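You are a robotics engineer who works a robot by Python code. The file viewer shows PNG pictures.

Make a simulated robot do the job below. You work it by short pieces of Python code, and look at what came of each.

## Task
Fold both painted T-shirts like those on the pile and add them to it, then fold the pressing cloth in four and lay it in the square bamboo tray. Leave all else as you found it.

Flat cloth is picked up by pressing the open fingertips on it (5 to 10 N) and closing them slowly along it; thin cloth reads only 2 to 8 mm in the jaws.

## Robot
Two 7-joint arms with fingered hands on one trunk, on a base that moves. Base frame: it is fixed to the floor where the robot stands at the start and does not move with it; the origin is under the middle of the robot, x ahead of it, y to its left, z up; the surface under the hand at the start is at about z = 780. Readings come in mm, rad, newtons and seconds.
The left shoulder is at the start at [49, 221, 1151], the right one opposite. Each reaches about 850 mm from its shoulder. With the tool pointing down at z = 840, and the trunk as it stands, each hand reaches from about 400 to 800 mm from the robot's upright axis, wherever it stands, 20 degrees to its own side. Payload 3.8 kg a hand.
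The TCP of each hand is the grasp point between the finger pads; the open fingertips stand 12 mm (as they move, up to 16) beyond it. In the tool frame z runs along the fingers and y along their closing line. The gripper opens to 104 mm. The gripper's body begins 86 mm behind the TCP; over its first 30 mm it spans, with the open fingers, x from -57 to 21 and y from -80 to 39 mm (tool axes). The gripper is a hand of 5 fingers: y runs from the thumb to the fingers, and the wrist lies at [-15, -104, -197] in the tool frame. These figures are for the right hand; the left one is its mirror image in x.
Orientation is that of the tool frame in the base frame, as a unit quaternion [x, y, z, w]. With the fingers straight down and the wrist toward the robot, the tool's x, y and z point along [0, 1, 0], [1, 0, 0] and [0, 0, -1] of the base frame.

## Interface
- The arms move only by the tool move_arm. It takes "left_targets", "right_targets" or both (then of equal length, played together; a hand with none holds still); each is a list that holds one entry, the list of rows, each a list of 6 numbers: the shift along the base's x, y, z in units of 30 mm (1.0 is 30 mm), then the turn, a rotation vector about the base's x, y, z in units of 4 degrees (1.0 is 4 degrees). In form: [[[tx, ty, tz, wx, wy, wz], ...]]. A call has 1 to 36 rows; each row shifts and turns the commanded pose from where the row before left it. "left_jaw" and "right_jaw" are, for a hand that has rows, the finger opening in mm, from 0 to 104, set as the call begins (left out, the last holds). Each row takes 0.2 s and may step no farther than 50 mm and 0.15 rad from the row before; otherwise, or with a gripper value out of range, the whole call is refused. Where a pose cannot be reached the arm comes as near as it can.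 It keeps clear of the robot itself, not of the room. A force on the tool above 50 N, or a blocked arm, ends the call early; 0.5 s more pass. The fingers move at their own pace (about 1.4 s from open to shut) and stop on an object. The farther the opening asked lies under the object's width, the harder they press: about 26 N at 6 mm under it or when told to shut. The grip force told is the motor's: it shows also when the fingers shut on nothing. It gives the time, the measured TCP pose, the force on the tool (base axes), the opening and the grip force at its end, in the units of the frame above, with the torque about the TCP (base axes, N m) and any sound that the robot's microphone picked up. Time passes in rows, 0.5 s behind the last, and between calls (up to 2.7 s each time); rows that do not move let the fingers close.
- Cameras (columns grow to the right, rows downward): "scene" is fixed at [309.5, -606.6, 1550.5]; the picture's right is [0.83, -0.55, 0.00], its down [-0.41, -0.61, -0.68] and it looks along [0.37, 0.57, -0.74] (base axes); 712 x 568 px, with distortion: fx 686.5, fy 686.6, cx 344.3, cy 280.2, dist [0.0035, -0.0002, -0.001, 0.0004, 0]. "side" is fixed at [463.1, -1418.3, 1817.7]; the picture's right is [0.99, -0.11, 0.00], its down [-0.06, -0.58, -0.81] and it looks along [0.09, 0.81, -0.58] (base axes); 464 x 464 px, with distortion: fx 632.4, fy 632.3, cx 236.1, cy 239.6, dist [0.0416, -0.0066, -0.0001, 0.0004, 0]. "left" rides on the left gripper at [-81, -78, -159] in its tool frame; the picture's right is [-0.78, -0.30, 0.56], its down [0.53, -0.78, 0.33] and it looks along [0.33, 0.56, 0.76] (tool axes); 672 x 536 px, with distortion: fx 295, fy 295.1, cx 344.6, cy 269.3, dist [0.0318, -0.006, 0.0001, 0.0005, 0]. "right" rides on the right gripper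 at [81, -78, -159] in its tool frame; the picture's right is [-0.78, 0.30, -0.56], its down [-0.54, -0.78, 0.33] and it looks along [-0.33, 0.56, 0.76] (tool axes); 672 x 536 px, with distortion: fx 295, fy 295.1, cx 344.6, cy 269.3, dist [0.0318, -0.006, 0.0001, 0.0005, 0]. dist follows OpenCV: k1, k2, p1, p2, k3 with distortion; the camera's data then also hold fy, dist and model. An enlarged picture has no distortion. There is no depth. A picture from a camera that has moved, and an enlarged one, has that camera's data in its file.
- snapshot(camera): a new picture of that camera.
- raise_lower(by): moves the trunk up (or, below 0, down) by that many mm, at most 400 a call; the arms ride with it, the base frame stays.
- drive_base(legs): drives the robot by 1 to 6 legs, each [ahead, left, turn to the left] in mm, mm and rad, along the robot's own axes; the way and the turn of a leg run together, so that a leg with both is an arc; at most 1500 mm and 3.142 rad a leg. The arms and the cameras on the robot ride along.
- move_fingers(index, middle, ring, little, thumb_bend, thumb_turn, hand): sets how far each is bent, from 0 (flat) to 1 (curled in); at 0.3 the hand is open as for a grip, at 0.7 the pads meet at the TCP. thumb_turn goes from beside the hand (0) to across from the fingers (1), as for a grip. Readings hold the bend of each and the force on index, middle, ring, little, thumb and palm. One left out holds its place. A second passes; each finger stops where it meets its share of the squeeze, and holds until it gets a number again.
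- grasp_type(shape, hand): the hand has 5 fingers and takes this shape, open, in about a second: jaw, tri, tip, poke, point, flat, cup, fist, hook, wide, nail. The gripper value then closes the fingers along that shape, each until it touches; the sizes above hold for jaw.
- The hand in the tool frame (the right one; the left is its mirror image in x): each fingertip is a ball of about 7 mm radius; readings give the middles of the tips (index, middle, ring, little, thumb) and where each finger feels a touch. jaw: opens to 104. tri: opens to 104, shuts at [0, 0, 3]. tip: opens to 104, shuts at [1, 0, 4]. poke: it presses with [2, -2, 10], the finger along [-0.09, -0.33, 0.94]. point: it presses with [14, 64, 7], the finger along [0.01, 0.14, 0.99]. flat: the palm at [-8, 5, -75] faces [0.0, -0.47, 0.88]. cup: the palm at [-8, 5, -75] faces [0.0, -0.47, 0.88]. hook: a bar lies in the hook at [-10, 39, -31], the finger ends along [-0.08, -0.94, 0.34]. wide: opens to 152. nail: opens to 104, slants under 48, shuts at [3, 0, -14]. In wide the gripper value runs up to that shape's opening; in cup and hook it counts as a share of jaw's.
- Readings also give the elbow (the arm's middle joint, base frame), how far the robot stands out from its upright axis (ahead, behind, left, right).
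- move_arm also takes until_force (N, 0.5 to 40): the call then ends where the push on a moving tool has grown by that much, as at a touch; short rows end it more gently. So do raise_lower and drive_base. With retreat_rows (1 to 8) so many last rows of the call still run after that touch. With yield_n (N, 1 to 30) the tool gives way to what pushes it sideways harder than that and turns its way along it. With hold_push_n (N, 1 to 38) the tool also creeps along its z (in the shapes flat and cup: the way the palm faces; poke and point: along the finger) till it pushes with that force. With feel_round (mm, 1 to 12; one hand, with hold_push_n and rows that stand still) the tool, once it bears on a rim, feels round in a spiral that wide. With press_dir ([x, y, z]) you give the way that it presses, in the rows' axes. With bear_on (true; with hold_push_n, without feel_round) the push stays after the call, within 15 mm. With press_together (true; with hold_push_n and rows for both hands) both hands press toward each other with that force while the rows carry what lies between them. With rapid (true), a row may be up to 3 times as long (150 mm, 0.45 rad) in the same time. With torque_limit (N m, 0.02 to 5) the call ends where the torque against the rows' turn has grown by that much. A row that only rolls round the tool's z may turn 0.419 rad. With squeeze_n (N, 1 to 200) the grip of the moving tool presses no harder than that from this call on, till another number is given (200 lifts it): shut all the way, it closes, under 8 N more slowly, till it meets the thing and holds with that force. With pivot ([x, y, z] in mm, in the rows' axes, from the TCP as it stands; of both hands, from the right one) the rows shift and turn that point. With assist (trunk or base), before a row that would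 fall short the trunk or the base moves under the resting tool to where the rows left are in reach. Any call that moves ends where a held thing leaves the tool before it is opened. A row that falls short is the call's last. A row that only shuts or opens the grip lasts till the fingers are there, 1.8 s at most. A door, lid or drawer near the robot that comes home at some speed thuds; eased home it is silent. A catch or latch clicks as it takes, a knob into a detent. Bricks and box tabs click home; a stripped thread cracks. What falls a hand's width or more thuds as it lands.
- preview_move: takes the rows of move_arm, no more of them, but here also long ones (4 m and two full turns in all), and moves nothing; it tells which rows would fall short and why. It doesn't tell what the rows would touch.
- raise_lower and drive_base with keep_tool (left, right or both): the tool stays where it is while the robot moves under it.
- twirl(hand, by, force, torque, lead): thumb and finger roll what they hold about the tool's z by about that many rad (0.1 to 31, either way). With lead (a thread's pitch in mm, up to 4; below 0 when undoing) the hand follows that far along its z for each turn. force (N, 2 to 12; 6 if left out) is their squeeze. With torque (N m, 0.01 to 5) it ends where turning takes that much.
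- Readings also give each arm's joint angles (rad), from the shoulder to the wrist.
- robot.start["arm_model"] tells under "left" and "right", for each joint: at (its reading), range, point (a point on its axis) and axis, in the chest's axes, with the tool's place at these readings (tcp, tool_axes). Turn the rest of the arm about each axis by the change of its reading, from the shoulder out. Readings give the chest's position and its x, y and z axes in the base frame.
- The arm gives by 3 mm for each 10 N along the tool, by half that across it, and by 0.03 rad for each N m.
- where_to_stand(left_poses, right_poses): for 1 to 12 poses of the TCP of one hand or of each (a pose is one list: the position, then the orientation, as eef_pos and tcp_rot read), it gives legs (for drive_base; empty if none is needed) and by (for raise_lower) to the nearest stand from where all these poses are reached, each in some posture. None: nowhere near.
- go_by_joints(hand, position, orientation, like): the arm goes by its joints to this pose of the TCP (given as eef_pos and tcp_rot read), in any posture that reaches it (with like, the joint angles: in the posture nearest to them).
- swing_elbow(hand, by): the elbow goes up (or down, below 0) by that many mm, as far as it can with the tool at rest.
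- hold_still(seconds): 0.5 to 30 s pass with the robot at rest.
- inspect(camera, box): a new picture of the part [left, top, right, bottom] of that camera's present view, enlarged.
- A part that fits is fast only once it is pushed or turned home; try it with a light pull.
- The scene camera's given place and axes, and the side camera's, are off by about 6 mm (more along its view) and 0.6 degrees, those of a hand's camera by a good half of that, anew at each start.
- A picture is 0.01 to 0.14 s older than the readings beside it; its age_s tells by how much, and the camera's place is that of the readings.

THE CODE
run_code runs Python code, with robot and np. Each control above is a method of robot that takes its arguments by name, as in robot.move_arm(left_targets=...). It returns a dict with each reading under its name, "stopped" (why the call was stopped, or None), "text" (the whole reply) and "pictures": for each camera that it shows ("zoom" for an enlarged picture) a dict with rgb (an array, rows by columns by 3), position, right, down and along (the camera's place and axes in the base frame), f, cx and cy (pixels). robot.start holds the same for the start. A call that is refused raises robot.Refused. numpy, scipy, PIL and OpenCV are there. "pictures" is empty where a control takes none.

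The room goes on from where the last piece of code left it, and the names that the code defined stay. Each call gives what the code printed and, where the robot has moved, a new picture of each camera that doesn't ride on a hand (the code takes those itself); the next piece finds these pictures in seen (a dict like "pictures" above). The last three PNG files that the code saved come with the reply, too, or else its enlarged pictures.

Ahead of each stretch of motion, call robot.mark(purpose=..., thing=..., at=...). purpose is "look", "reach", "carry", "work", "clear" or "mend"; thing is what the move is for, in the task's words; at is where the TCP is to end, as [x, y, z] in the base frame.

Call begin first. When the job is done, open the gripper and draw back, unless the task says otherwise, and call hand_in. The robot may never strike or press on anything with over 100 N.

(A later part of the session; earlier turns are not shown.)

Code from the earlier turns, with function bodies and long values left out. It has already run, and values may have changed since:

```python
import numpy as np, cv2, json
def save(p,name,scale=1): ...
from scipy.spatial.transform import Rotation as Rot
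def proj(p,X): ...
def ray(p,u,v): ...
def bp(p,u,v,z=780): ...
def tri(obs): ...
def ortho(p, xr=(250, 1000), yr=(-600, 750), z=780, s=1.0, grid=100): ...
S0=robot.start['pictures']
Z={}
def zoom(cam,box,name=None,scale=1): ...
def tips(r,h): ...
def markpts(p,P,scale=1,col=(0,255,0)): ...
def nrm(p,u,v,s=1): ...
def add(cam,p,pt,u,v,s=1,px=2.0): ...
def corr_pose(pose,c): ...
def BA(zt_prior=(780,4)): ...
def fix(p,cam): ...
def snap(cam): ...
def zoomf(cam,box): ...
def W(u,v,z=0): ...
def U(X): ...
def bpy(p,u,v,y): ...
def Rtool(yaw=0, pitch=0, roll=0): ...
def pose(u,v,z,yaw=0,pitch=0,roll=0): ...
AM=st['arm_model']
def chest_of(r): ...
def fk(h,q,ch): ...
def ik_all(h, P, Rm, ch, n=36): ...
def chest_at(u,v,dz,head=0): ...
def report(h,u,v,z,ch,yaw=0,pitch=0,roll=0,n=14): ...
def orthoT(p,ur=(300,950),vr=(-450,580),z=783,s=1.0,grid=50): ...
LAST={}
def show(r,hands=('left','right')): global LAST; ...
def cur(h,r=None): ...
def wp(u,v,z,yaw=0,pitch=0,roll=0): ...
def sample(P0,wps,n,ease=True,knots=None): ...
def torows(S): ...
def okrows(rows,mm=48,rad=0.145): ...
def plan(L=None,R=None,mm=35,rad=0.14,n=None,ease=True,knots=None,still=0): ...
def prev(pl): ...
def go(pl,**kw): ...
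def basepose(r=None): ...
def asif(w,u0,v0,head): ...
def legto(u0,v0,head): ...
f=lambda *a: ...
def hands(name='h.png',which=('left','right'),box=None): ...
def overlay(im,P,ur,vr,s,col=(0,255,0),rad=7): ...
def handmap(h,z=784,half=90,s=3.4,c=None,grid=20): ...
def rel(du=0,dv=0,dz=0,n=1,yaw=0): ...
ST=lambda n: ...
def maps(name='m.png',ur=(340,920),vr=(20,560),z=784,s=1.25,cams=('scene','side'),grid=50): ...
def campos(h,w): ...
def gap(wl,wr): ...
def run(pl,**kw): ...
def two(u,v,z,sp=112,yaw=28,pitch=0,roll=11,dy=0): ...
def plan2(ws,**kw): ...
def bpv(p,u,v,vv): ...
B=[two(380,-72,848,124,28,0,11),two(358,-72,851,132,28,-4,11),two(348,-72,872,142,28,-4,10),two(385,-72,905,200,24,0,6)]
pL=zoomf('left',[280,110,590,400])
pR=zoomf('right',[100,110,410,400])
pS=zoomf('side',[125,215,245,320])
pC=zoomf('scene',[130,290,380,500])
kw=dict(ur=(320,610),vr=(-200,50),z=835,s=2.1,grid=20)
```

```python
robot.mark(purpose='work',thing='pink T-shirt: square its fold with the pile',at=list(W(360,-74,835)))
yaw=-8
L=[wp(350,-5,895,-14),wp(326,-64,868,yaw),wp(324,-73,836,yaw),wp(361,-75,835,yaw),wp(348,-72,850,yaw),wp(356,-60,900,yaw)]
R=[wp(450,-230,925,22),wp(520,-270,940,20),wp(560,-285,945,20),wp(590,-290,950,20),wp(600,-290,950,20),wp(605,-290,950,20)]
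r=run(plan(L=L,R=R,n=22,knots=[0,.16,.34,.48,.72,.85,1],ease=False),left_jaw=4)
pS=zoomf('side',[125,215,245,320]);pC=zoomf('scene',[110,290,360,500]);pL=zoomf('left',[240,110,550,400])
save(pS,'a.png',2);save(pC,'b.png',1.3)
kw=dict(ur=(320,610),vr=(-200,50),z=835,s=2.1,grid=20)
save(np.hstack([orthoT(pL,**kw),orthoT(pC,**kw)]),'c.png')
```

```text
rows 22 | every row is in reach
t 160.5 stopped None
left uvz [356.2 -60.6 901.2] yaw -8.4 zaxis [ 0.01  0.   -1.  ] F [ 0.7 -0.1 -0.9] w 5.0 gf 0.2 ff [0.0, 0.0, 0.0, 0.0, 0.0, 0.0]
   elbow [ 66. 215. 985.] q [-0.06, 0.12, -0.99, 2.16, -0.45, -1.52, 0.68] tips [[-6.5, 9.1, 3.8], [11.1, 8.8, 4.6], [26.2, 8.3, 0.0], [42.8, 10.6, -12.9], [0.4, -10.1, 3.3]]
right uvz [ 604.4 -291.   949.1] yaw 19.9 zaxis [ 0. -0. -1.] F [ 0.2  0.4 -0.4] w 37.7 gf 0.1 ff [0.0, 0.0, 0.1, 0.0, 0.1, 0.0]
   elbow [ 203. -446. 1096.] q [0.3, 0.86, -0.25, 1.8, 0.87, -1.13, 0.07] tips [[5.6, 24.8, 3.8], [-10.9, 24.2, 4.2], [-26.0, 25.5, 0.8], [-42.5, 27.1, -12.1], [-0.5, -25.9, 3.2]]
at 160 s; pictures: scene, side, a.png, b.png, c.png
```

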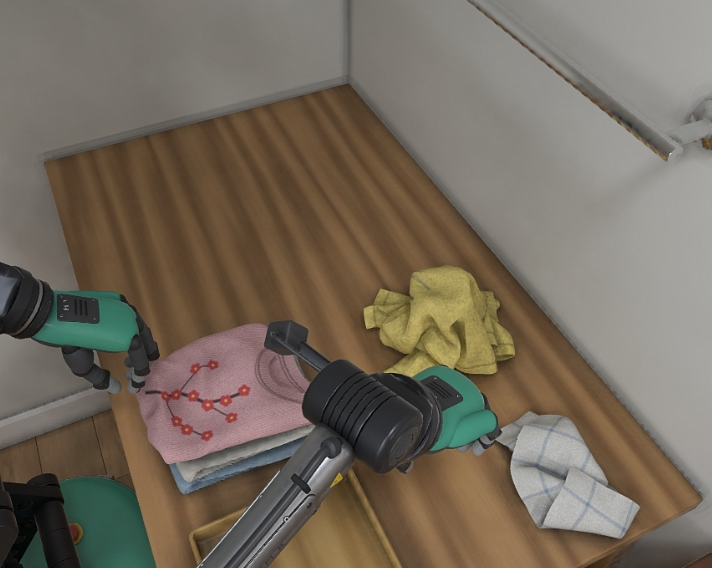

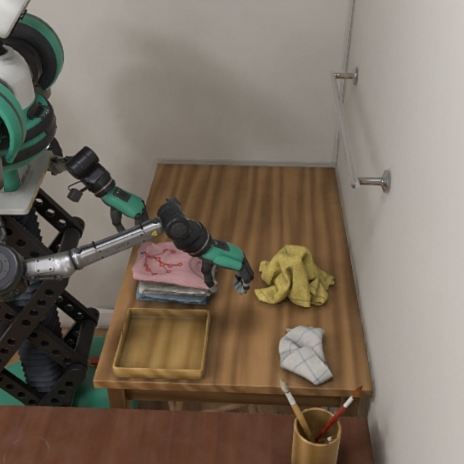

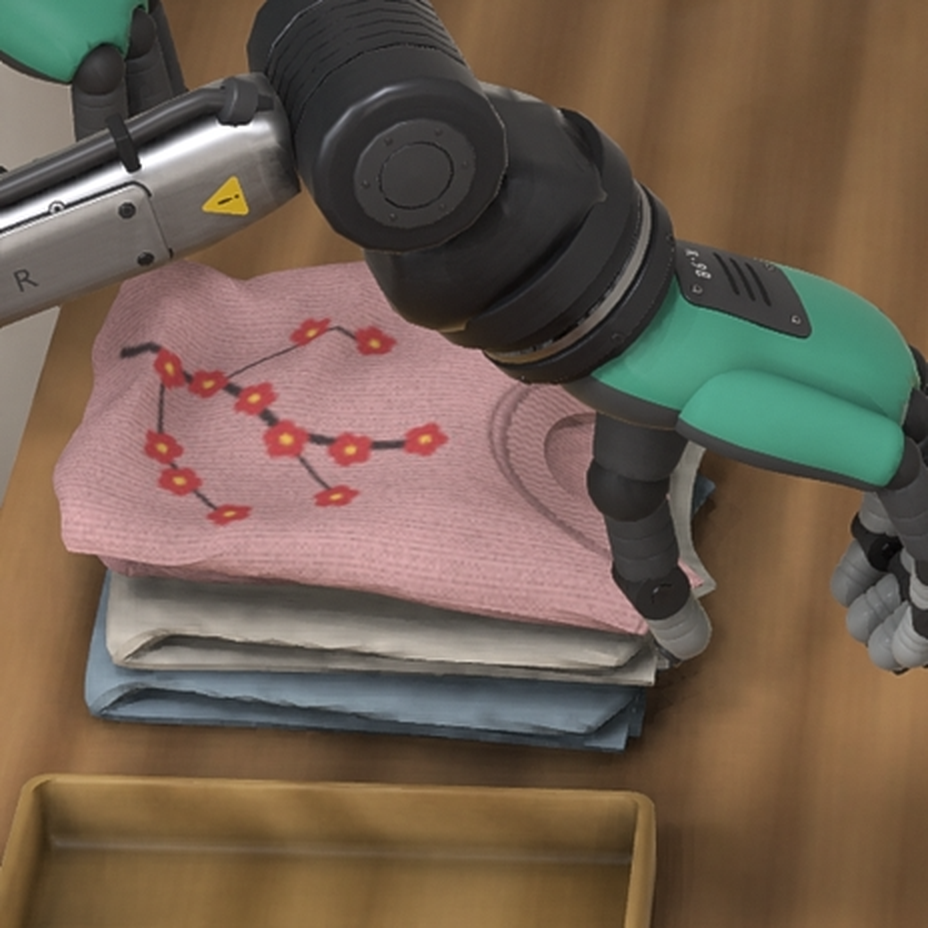

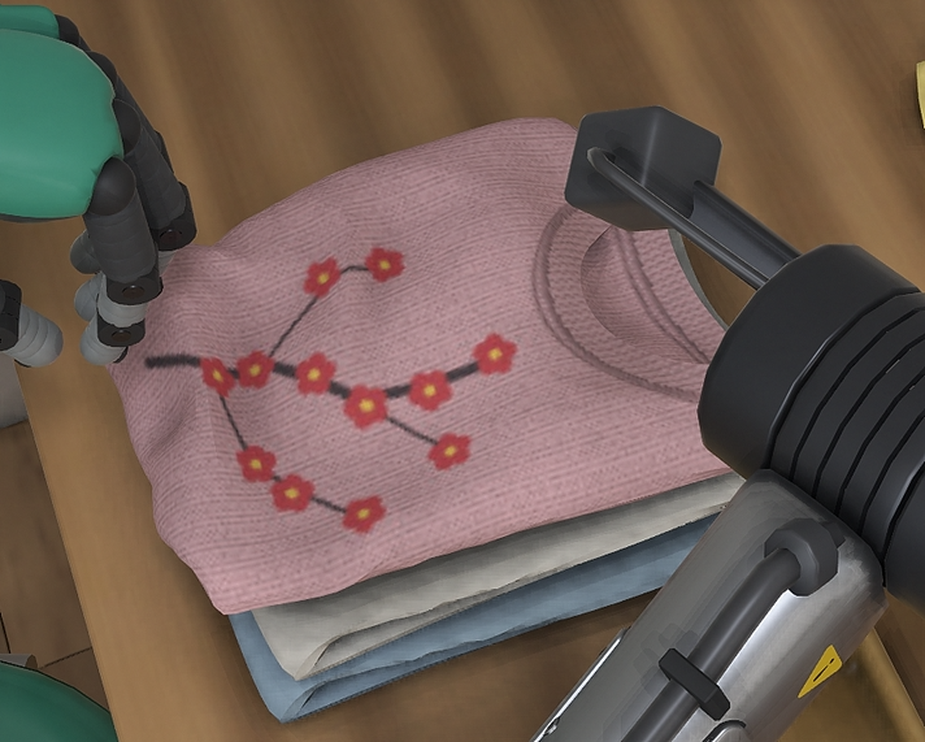

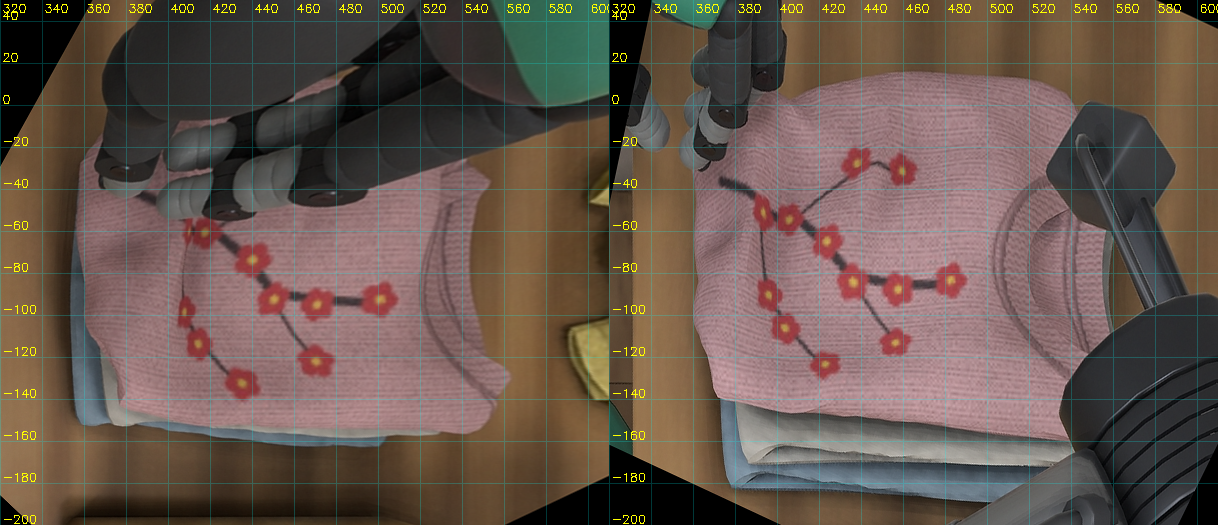

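```python
pR=zoomf('right',[130,90,350,270]);save(pR,'a.png',1.6)
pS=zoomf('side',[250,238,340,315]);save(pS,'b.png',2.2)
pC=zoomf('scene',[400,255,530,385]);save(pC,'c.png',1.5)
```

```text
at 160 s; pictures: a.png, b.png, c.png
```

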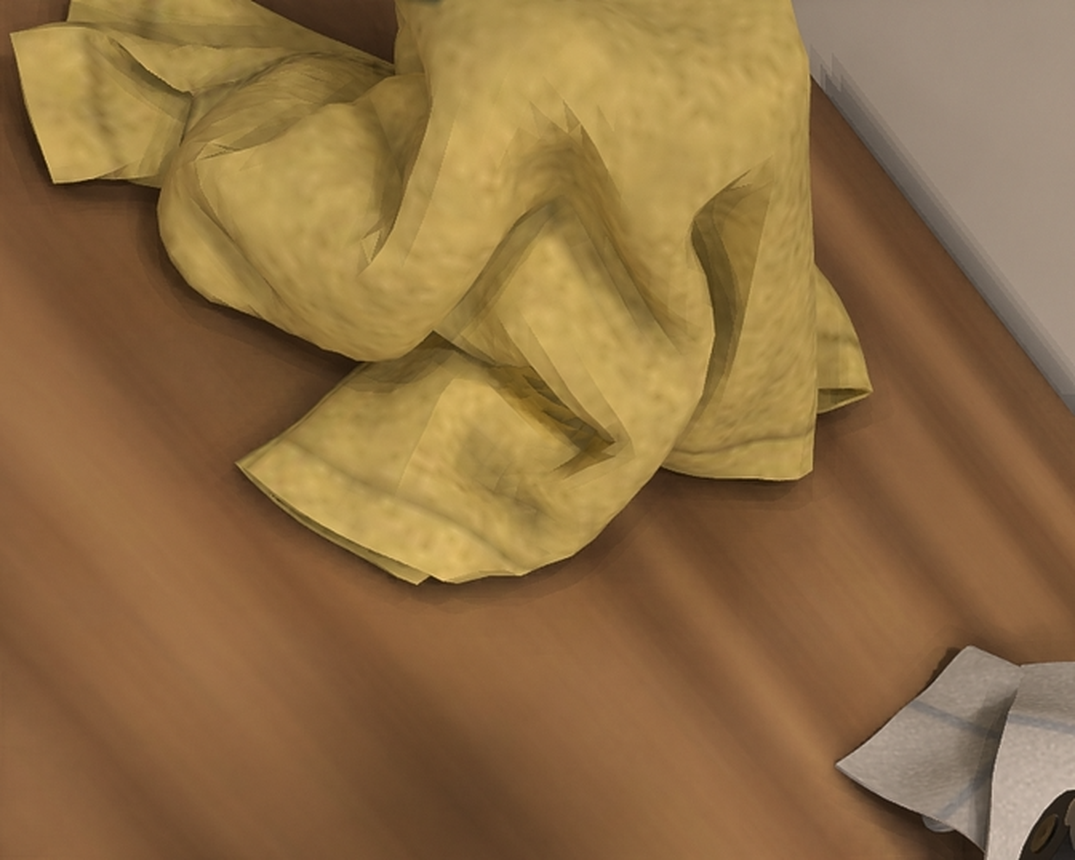

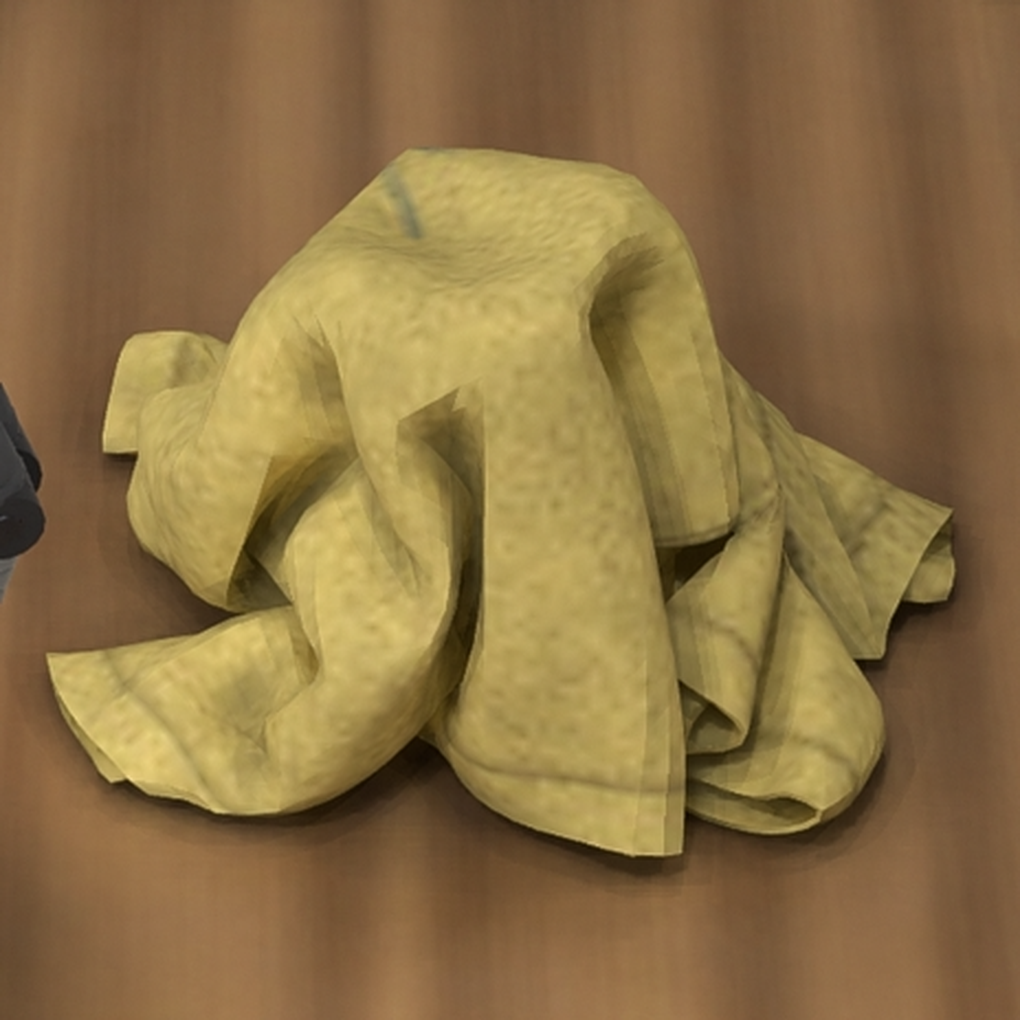

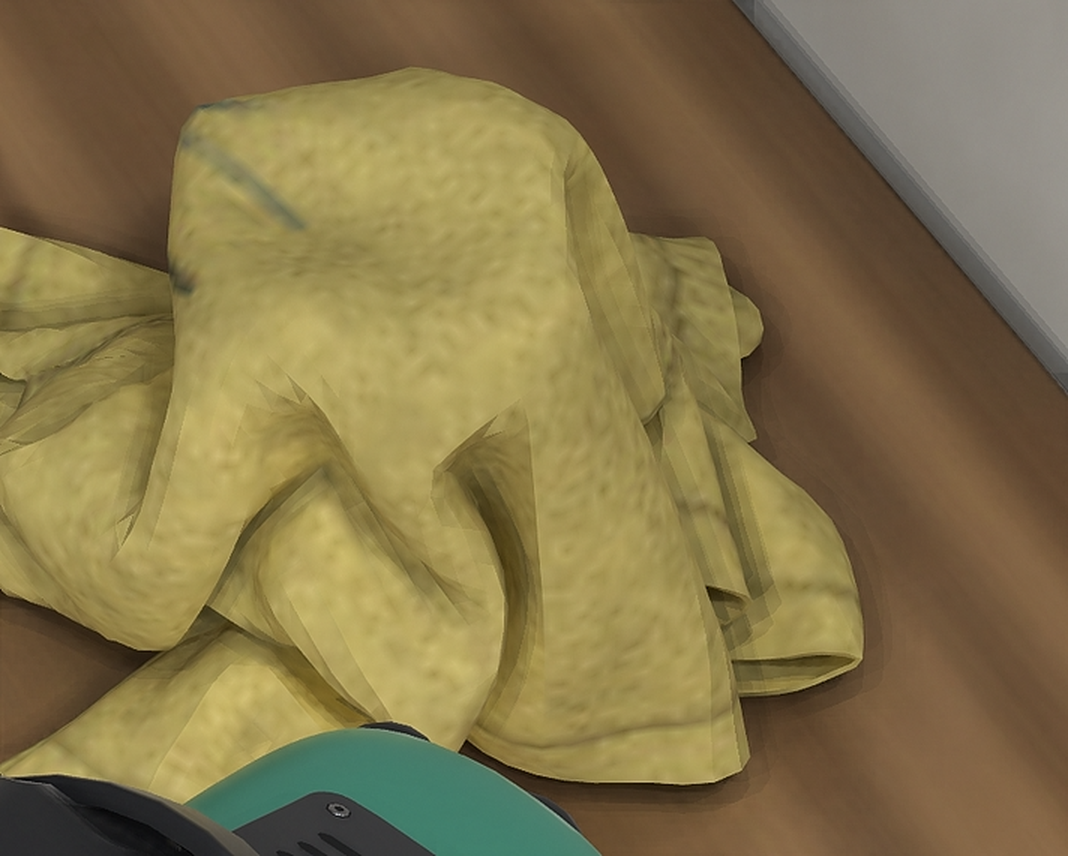

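```python
for n,o in {'H2':[(pC,862/1.5,657/1.5),(pS,822/2.2,815/2.2),(pR,872/1.6,391/1.6)],'H1':[(pS,47/2.2,654/2.2),(pR,236/1.6,464/1.6)],'zig tip':[(pC,748/1.5,598/1.5),(pS,745/2.2,738/2.2)],'big fold tip':[(pC,748/1.5,762/1.5),(pS,682/2.2,853/2.2),(pR,812/1.6,472/1.6)],'far sleeve':[(pC,712/1.5,238/1.5),(pS,952/2.2,510/2.2)],'far sleeve2':[(pC,755/1.5,440/1.5),(pS,884/2.2,658/2.2)],'H1 hem':[(pS,112/2.2,782/2.2),(pR,418/1.6,584/1.6)]}.items():
    X,e=tri(o);print(n,U(X).round(),e)
kw=dict(ur=(640,900),vr=(-200,50),z=788,s=2.4,grid=20)
save(np.vstack([np.hstack([orthoT(fix(Z['sb'],'scene'),**kw),orthoT(pS,**kw)]),np.hstack([orthoT(pR,**kw),orthoT(fix(S0['left'],'left'),**kw)])]),'a.png')
```

```text
H2 [ 834. -159.  795.] [1.3 0.8 0.5]
H1 [ 666. -102.  785.] [0.5 0.5]
zig tip [ 819. -139.  799.] [1.2 1.2]
big fold tip [ 803. -167.  788.] [1.3 1.5 2.7]
far sleeve [872. -47. 790.] [0.9 0.9]
far sleeve2 [853. -95. 785.] [0. 0.]
H1 hem [ 681. -145.  785.] [0.4 0.4]
at 160 s; pictures: a.png
```

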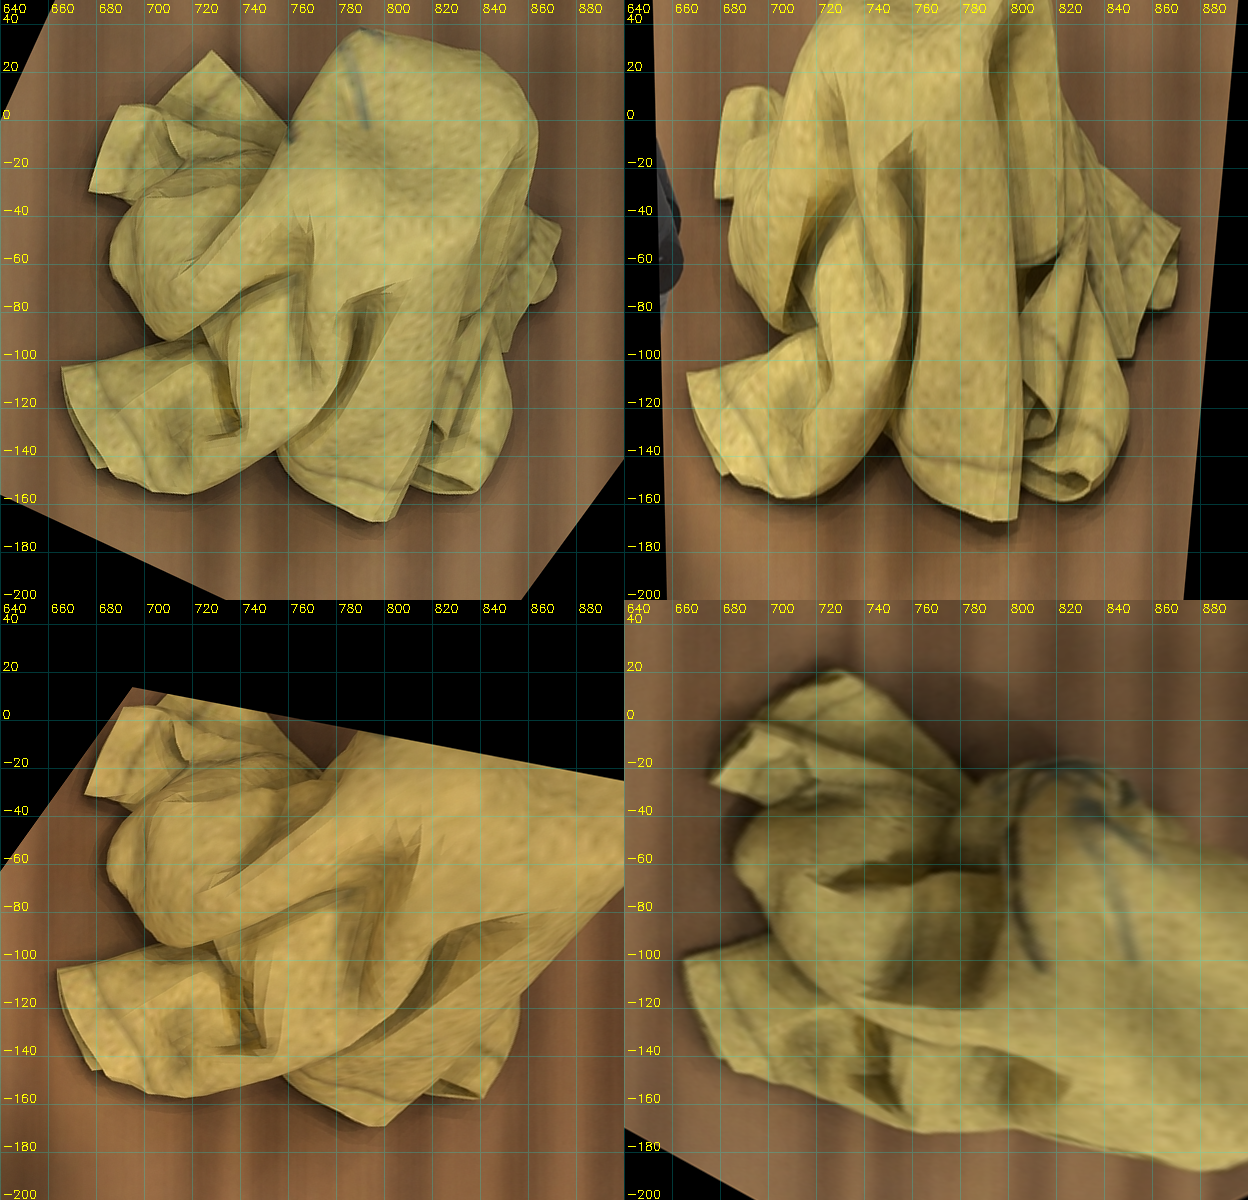

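```python
print(gap(wp(686,-113,794,-25),wp(838,-143,794,55)),gap(wp(686,-113,794,-15),wp(838,-143,794,55)))
robot.mark(purpose='reach',thing='yellow T-shirt, hem corners',at=list(W(838,-143,796)))
pl=plan(L=[wp(480,-50,925,-14),wp(630,-60,900,-22)],R=[wp(660,-260,925,32),wp(700,-235,905,42)],mm=42)
r=run(pl,left_jaw=30,right_jaw=28)
r=robot.raise_lower(by=-280,keep_tool='both');show(r);print(r['chest position'],r['text'][:200])
pl=plan(L=[wp(665,-100,860,-24),wp(686,-113,822,-24)],R=[wp(790,-185,880,50),wp(837,-145,830,55)],mm=32);prev(pl)
```

```text
(np.float64(46.0), (np.int64(6), np.int64(0))) (np.float64(44.0), (np.int64(6), np.int64(0)))
rows 9 | every row is in reach
t 162.7 stopped None
left uvz [627.9 -60.  900. ] yaw -21.5 zaxis [-0.01  0.   -1.  ] F [ 0.1  0.2 -0.2] w 30.4 gf 0.1 ff [0.0, 0.0, 0.0, 0.0, 0.1, 0.0]
   elbow [ 285.  200. 1070.] q [0.76, 0.02, -0.86, 1.24, 0.31, -1.13, 0.4] tips [[-5.8, 22.8, 2.9], [11.3, 22.2, 4.0], [26.4, 22.4, -0.3], [42.4, 25.0, -11.8], [0.0, -23.3, 3.1]]
right uvz [ 701.  -232.5  906.2] yaw 42.3 zaxis [ 0.01  0.   -1.  ] F [-0.2  0.5  0. ] w 26.7 gf 0.0 ff [0.1, 0.1, 0.0, 0.0, 0.0, 0.0]
   elbow [ 308. -361. 1099.] q [0.74, 0.55, -0.48, 1.13, 1.06, -1.1, -0.61] tips [[6.3, 21.5, 3.6], [-12.1, 21.9, 3.7], [-27.3, 21.6, 1.0], [-42.5, 23.7, -11.8], [0.0, -22.0, 3.5]]
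t 168.4 stopped the arm was blocked (left forearm on something outside, ahead, 0.78 m up); the commanded pose is now the measured one
left uvz [626.9 -59.7 903.7] yaw -21.4 zaxis [ 0.  0. -1.] F [ 0.8  0.6 -1. ] w 30.4 gf 0.0 ff [0.0, 0.0, 0.1, 0.1, 0.0, 0.1]
   elbow [440. 169. 843.] q [1.44, -0.14, -0.62, 1.74, 0.4, -2.0, 0.48] tips [[-5.8, 22.8, 2.9], [11.3, 22.2, 4.0], [26.4, 22.4, -0.3], [42.4, 25.0, -11.8], [0.0, -23.3, 3.1]]
right uvz [ 696.8 -226.4  919.1] yaw 42.2 zaxis [ 0.  0. -1.] F [-0.4  0.   0. ] w 26.7 gf 0.0 ff [0.0, 0.0, 0.0, 0.0, 0.0, 0.0]
   elbow [ 429. -402.  871.] q [1.43, 0.72, -0.29, 1.68, 1.21, -1.8, -0.13] tips [[6.3, 21.5, 3.6], [-12.1, 21.9, 3.7], [-27.3, 21.6, 1.0], [-42.5, 23.7, -11.8], [0.0, -22.0, 3.5]]
[146.8, -35.1, 976.5] clock: 168.4
left_eef_pos: [610.9, -152.8, 903.7]
left_tcp_rot: [0.866, 0.5, 0.0, 0.0]
left_ft_force: [0.9, 0.5, -1.0]
left_wrist_torque: [0.01, -0.01, 0.01]
left_grip_width: 30.4
left_grip_force: 0.0
rows 8 | every row is in reach
at 168 s; hardest press of base, trunk or arm so far: 49 N; pictures: scene, side
```

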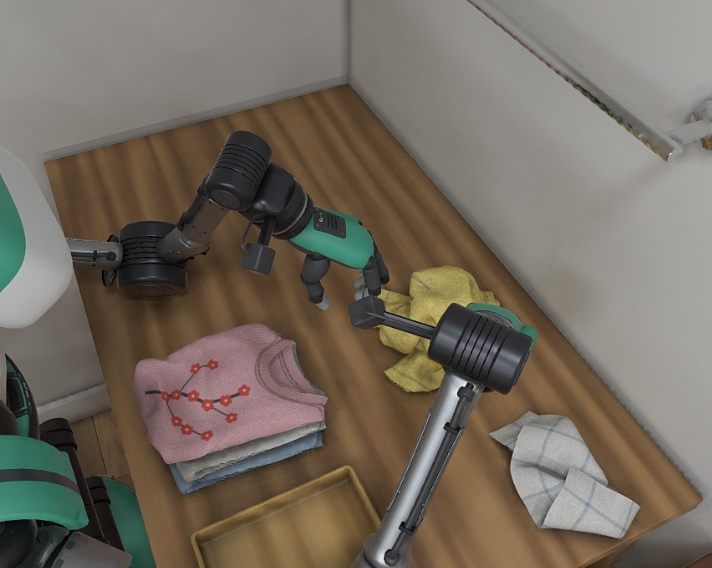

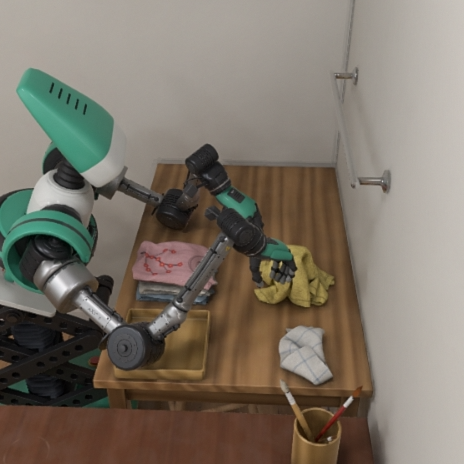

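```python
robot.mark(purpose='mend',thing='lift the elbows clear of the table and tray',at=list(cur('left')[0]))
r=robot.swing_elbow(hand='left',by=130);show(r,['left'])
r=robot.swing_elbow(hand='right',by=130);show(r,['right']);print(r['trunk travel left (down, up)'],r['chest position'])
kw=dict(ur=(320,640),vr=(-440,60),z=815,s=1.5,grid=50)
save(np.hstack([orthoT(fix(S0['side'],'side'),**kw),orthoT(snap('side'),**kw)]),'a.png')
```

```text
t 169.9 stopped None
left uvz [630.  -59.8 900.8] yaw -21.4 zaxis [-0.  0. -1.] F [-0.2  0.3  0.8] w 30.4 gf 0.0 ff [0.1, 0.0, 0.0, 0.0, 0.1, 0.1]
   elbow [457. 287. 965.] q [1.95, 0.27, -1.16, 1.74, 1.09, -1.61, 0.91] tips [[-5.8, 22.8, 2.9], [11.3, 22.2, 4.0], [26.4, 22.4, -0.3], [42.4, 25.0, -11.8], [0.0, -23.3, 3.1]]
t 171.7 stopped None
right uvz [ 698.3 -226.5  916.7] yaw 42.2 zaxis [-0.  0. -1.] F [ 0.3 -0.3  0. ] w 26.7 gf 0.0 ff [0.0, 0.0, 0.0, 0.0, 0.0, 0.0]
   elbow [ 371. -470.  997.] q [2.15, 1.13, -1.37, 1.68, 1.75, -1.28, -0.08] tips [[6.3, 21.5, 3.6], [-12.1, 21.9, 3.7], [-27.3, 21.6, 1.0], [-42.5, 23.7, -11.8], [0.0, -22.0, 3.5]]
[-69.0, 387.0] [151.4, -34.3, 976.8]
at 172 s; hardest press of base, trunk or arm so far: 49 N; pictures: scene, side, a.png
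```

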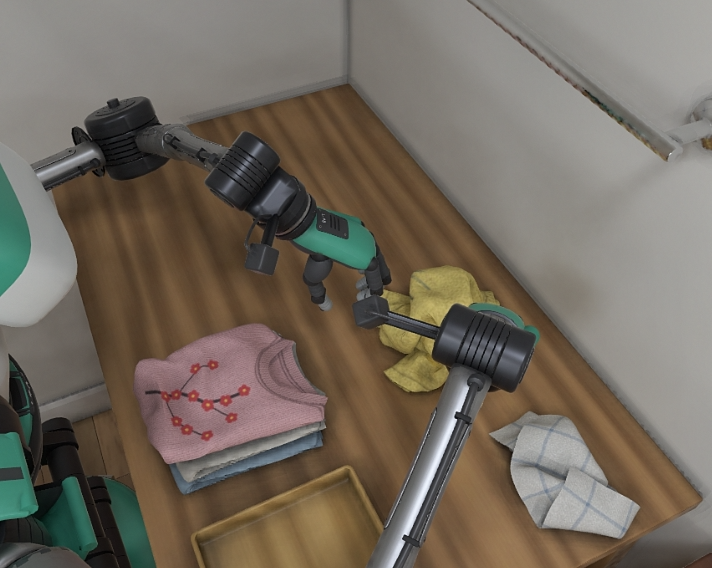

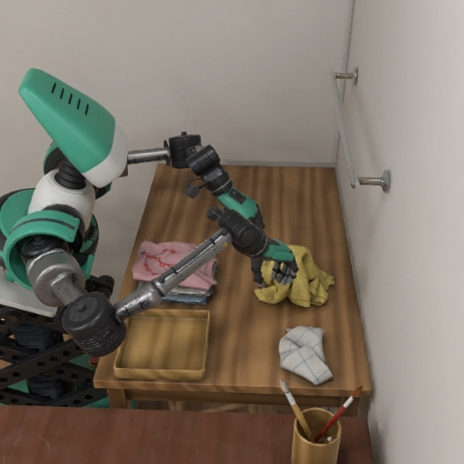

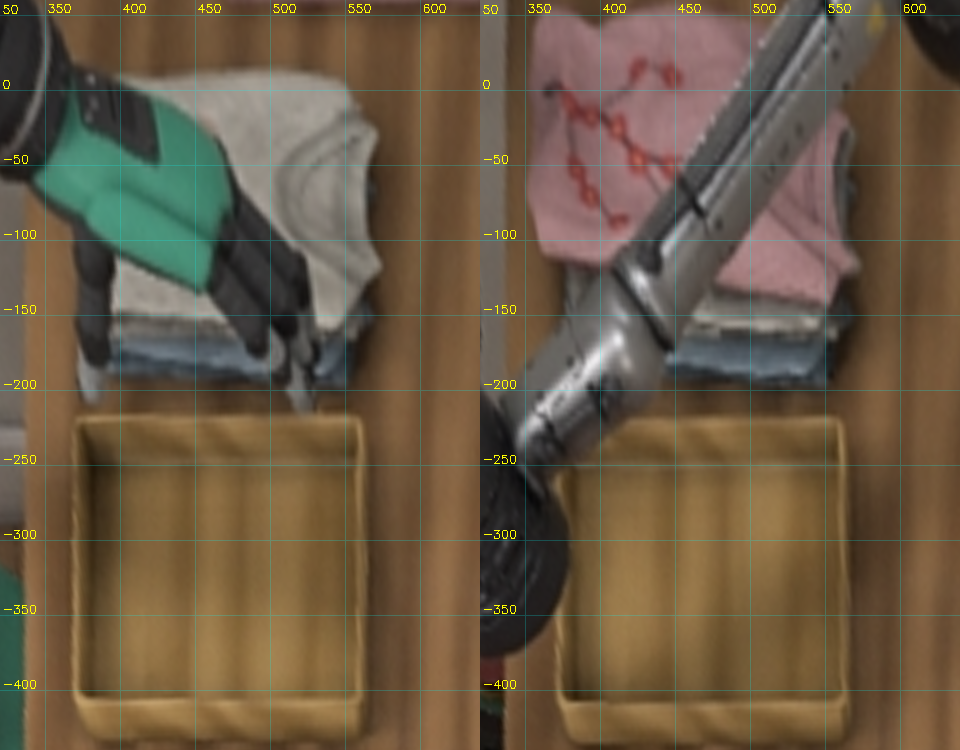

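```python
print(LAST['chest position'],LAST['chest axes'])
def follow(h,q,S,ch,sub=3,chs=None):
    m=AM[h];lo,hi=np.array(m['range']).T;q=np.array(q,float);out=[]
    for i,(a,b) in enumerate(zip(S[:-1],S[1:])):
        if chs: ch=chs[i+1]
        for k in range(1,sub+1):
            P=a[0]+(b[0]-a[0])*k/sub;Rm=(Rot.from_rotvec((b[1]*a[1].inv()).as_rotvec()*k/sub)*a[1]).as_matrix()
            for it in range(4):
                p,M,pts,ax=fk(h,q,ch)
                e=np.r_[(P-p)/300,Rot.from_matrix(Rm@M.T).as_rotvec()]
                J=np.vstack([(np.cross(ax,p-pts)/300).T,ax.T]);w=np.ones(7)
                for _ in range(3):
                    Jw=J*w;dq=w*(Jw.T@np.linalg.solve(Jw@Jw.T+1e-4*np.eye(6),e))
                    bad=((q+dq<lo)|(q+dq>hi))&(w>0)
                    if not bad.any(): break
                    w[bad]=0
                q=np.clip(q+dq*min(1,.3/max(1e-9,np.abs(dq).max())),lo,hi)
        p,M,pts,ax=fk(h,q,ch);out.append((q.copy(),U(pts[3]),np.linalg.norm(p-b[0])))
    return out
def chest_model(pos,tilt,head):
    return np.array(pos,float),(Rot.from_euler('z',head)*Rot.from_euler('y',np.radians(tilt))).as_matrix()
cA=chest_model([50,-27,1276.7],1.2,-0.073);cB=chest_model([98+24,-31,1047],16,-0.073)
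tests=[('left',[-0.06,0.12,-0.99,2.16,-0.45,-1.52,0.68],cA,wp(356,-60,901,-8),[wp(480,-50,925,-14),wp(630,-60,900,-22)],[285,200,1070]),
('right',[0.3,0.86,-0.25,1.8,0.87,-1.13,0.07],cA,wp(604,-291,949,20),[wp(660,-260,925,32),wp(700,-235,905,42)],[308,-361,1099]),
('right',[0.39,0.72,-0.49,1.72,1.0,-0.52,-0.05],cA,wp(660,-128,977,28,30,11),[wp(550,-128,932,28,28,11),wp(455,-128,876,28,16,11)],[78,-437,1066]),
('left',[0.11,1.17,0.41,2.3,1.06,-1.44,0.54],cB,wp(519,358,861,5),[wp(600,290,868,-35),wp(648,180,852,-78),wp(652,126,826,-90)],[377,343,915]),
('right',[1.8,-0.15,-1.6,1.23,1.53,-0.47,-0.02],cB,wp(531,361,872,84,24),[wp(535,150,895,65,15),wp(570,-100,905,40,5),wp(590,-290,905,20,0)],[227,-520,1042]),
('left',[1.47,0.48,-0.51,0.62,1.01,-1.17,-0.59],cB,wp(803,383,794,-20),[wp(693,388,875,-2),wp(613,388,811,10)],[203,472,916])]
for h,q,c,w0,ws,obs in tests:
    o=follow(h,q,sample(w0,ws,12),c);print(h,o[-1][1].round(),obs,o[-1][0].round(2))
```

```text
[151.4, -34.3, 976.8] [[0.9224, -0.0714, -0.3795], [0.0772, 0.997, 0.0001], [0.3784, -0.0294, 0.9252]]
left [ 260.  163. 1052.] [285, 200, 1070] [ 0.61 -0.13 -0.62  1.24  0.12 -1.16  0.2 ]
right [ 306. -363. 1099.] [308, -361, 1099] [ 0.73  0.55 -0.47  1.13  1.06 -1.1  -0.6 ]
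right [  80. -439. 1066.] [78, -437, 1066] [-0.32  0.78 -0.28  2.18  0.57 -0.6   0.23]
left [378. 344. 914.] [377, 343, 915] [ 1.3   0.47 -0.7   1.35  1.48 -1.64 -0.99]
right [ 228. -519. 1041.] [227, -520, 1042] [ 2.18  1.59 -1.69  2.18  1.47 -1.14  0.36]
left [204. 472. 915.] [203, 472, 916] [ 0.65  1.09 -0.22  1.93  0.88 -1.33  0.53]
at 172 s; hardest press of base, trunk or arm so far: 49 N; pictures: none, as the robot has not moved
```

```python
PILE_TOP=862
BOX=lambda:[('table',(327,921,-416,550,781)),('tray',(368,566,-412,-213,816)),('pile',(358,576,-168,12,PILE_TOP)),('desk',(-200,927,-1100,-445,790)),('cup',(720,900,-580,-440,960))]
def clear(X,r):
    best=(575-X[1]-r,'left wall');best=min(best,(927-X[0]-r,'back wall'))
    if -250<X[1]<330: best=min(best,(np.hypot(X[0]-858,X[2]-1178)-10-r,'rail'))
    for n,(a,b,c,d,z) in BOX():
        best=min(best,(np.linalg.norm([max(a-X[0],0,X[0]-b),max(c-X[1],0,X[1]-d),max(X[2]-z,0)])-r,n))
    return best
def rows2S(h,rows,start=None):
    S=[start or cur(h)]
    for w in rows: S.append((S[-1][0]+30*np.array(w[:3]),Rot.from_rotvec(np.radians(4*np.array(w[3:],float)))*S[-1][1]))
    return S
def armcheck(h,S,ch=None,q=None,chs=None,verbose=True):
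    ch=ch or chest_of(LAST);o=follow(h,LAST[h+'_joint angles'] if q is None else q,S,ch,chs=chs);worst=(1e9,)
    for i,(qq,E,err) in enumerate(o):
        p,M,pts,ax=fk(h,qq,chs[i+1] if chs else ch);Wr=U(pts[5]);Sh=U(pts[1])
        for nm,X,rr in[('elbow',E,68),('forearm',(E+Wr)/2,40),('wrist',Wr,55),('upper',(E+Sh)/2,48)]:
            c=clear(X,rr);worst=min(worst,(round(c[0]),nm,c[1],i+1))
    if verbose: print('  ',h,'min clearance',worst,'end elbow',o[-1][1].round(),'q',o[-1][0].round(2).tolist(),'max err',round(max(x[2] for x in o)))
    return worst[0],o
def run(pl,minclear=12,**kw):
    t=prev(pl);c=[armcheck(k.split('_')[0],rows2S(k.split('_')[0],v[0]))[0] for k,v in pl.items()]
    if 'every row is in reach' not in t or min(c)<minclear: raise RuntimeError('not in reach or not clear, nothing moved')
    return go(pl,**kw)
robot.mark(purpose='reach',thing='yellow T-shirt, hem corners',at=list(W(838,-143,796)))
pl=plan(L=[wp(665,-100,862,-24),wp(686,-113,822,-24)],R=[wp(790,-185,885,50),wp(837,-145,828,55)],mm=32)
r=run(pl)
save(np.hstack([handmap('left',z=787),handmap('right',z=790)]),'a.png');hands()
```

```text
rows 8 | every row is in reach
   left min clearance (91, 'elbow', 'table', 8) end elbow [467. 235. 940.] q [1.86, 0.1, -1.29, 1.45, 0.96, -1.38, 0.81] max err 0
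   right min clearance (83, 'wrist', 'back wall', 8) end elbow [ 479. -339.  975.] q [1.99, 0.56, -1.4, 0.89, 1.82, -1.19, -0.6] max err 0
t 173.9 stopped None
left uvz [ 684.8 -114.1  819.4] yaw -24.0 zaxis [ 0. -0. -1.] F [-0.5 -0.5 -1.6] w 30.4 gf 0.1 ff [0.0, 0.0, 0.0, 0.0, 0.0, 0.0]
   elbow [467. 241. 938.] q [1.85, 0.11, -1.29, 1.46, 0.96, -1.37, 0.82] tips [[-5.8, 22.8, 2.9], [11.3, 22.2, 4.0], [26.4, 22.4, -0.3], [42.4, 25.0, -11.8], [0.0, -23.3, 3.1]]
right uvz [ 837.9 -144.5  829.1] yaw 55.1 zaxis [ 0.  0. -1.] F [ 0.3 -0.2 -0.4] w 26.7 gf 0.0 ff [0.0, 0.0, 0.1, 0.0, 0.0, 0.0]
   elbow [ 480. -340.  975.] q [1.98, 0.55, -1.37, 0.88, 1.8, -1.19, -0.6] tips [[6.3, 21.5, 3.6], [-12.1, 21.9, 3.7], [-27.3, 21.6, 1.0], [-42.5, 23.7, -11.8], [0.0, -22.0, 3.5]]
at 174 s; hardest press of base, trunk or arm so far: 49 N; pictures: scene, side, a.png, h.png
```

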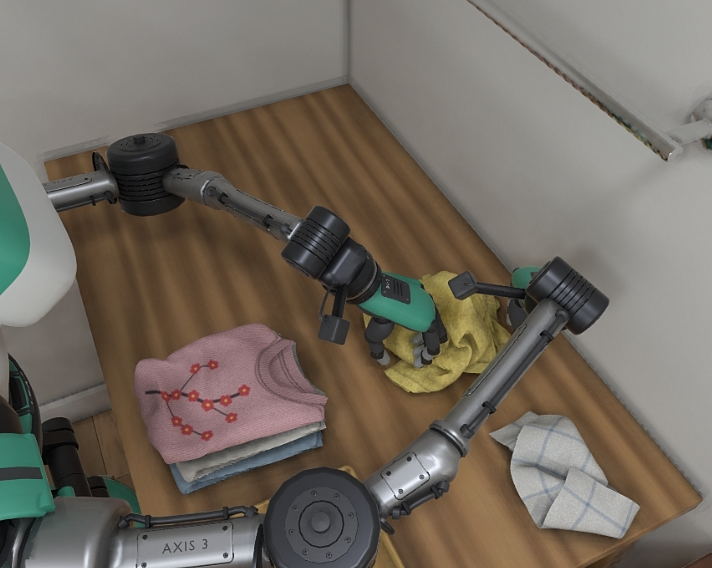

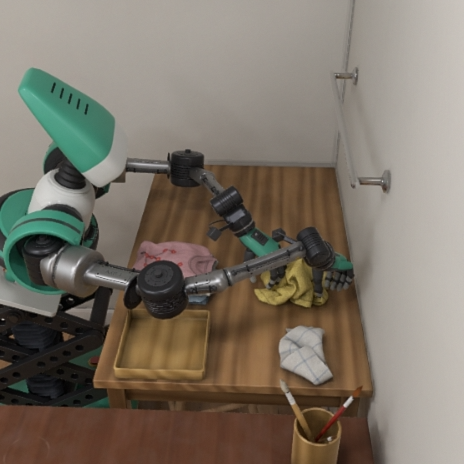

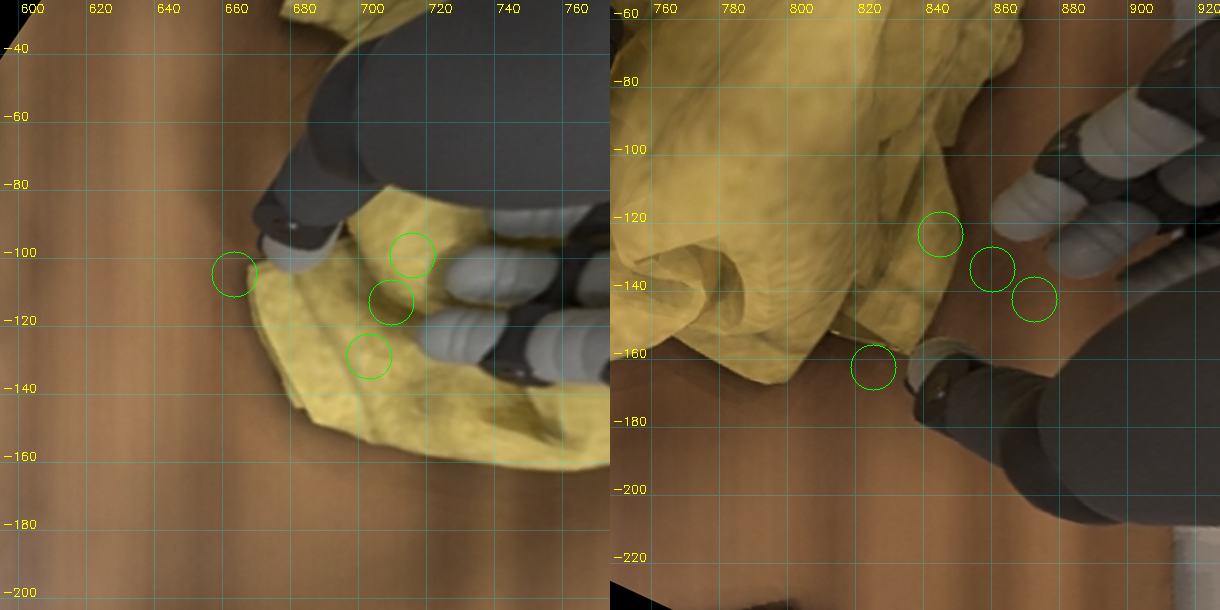

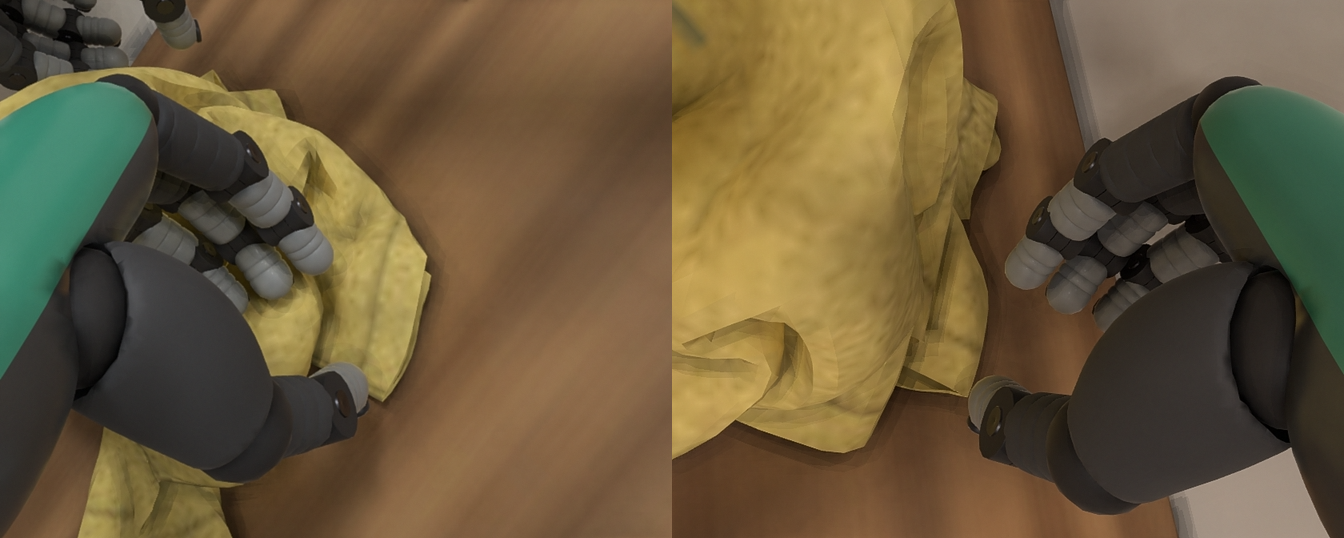

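```python
r=run(plan(L=[wp(690,-119,801,-24)],R=[wp(835.5,-139,802,62)],n=4,still=3),hold_push_n=7)
if min(r['left_ft_force'][2],r['right_ft_force'][2])<4: r=go(dict(left_targets=[ST(2)],right_targets=[ST(2)]),hold_push_n=7)
r=go(dict(left_targets=[rel(0,0,-1,2)+ST(4)],right_targets=[rel(0,0,-1,2)+ST(4)]),hold_push_n=7,left_jaw=0,right_jaw=0)
hands();save(zoom('side',[250,250,350,320]),'b.png',2.2)
```

```text
rows 7 | every row is in reach
   left min clearance (82, 'elbow', 'table', 4) end elbow [465. 230. 931.] q [1.83, 0.08, -1.31, 1.42, 0.94, -1.34, 0.81] max err 0
   right min clearance (72, 'wrist', 'back wall', 4) end elbow [ 484. -323.  961.] q [1.93, 0.5, -1.35, 0.79, 1.85, -1.22, -0.78] max err 0
t 175.7 stopped None
left uvz [ 690.3 -118.2  794.3] yaw -24.2 zaxis [ 0.01  0.   -1.  ] F [-0.3  2.2  8. ] w 30.7 gf 0.0 ff [0.0, 0.0, 0.0, 0.1, 0.0, 0.0]
   elbow [464. 230. 928.] q [1.81, 0.09, -1.32, 1.43, 0.92, -1.33, 0.81] tips [[-5.8, 22.8, 2.9], [11.1, 21.5, 3.2], [26.4, 22.4, -0.3], [42.4, 25.0, -11.8], [0.0, -23.3, 3.1]]
right uvz [ 835.1 -138.9  793.4] yaw 61.8 zaxis [ 0.    0.01 -1.  ] F [ 2.2 -0.1  7.9] w 27.7 gf 0.1 ff [0.0, 0.0, 0.0, 0.0, 0.1, 0.0]
   elbow [ 487. -326.  957.] q [1.9, 0.51, -1.33, 0.81, 1.83, -1.21, -0.78] tips [[6.8, 20.1, 3.9], [-12.1, 21.9, 3.7], [-27.3, 21.6, 1.0], [-42.5, 23.7, -11.8], [0.5, -21.0, 2.9]]
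t 177.4 stopped None
left uvz [ 690.6 -118.6  794.3] yaw -24.2 zaxis [ 0.  0. -1.] F [ 1.2 -1.2  6.4] w 0.2 gf 0.1 ff [0.0, 0.1, 0.0, 0.0, 0.0, 0.0]
   elbow [464. 230. 928.] q [1.81, 0.09, -1.31, 1.43, 0.92, -1.33, 0.81] tips [[-6.7, 3.0, 4.1], [10.8, 2.7, 3.2], [27.7, 3.4, 0.3], [42.1, 2.3, -12.4], [0.0, -7.7, 3.0]]
right uvz [ 835.  -137.   793.6] yaw 62.0 zaxis [ 0.    0.01 -1.  ] F [-1.4  1.1  7.5] w 0.1 gf 26.2 ff [0.1, 0.1, 0.1, 0.0, 0.1, 0.0]
   elbow [ 483. -322.  958.] q [1.91, 0.5, -1.33, 0.8, 1.83, -1.21, -0.78] tips [[4.5, 9.1, 5.4], [-11.8, 5.8, 6.4], [-26.8, 0.2, 0.6], [-41.7, 1.6, -12.7], [0.0, -9.5, 4.2]]
at 178 s; hardest press of base, trunk or arm so far: 49 N; pictures: scene, side, h.png, b.png
```

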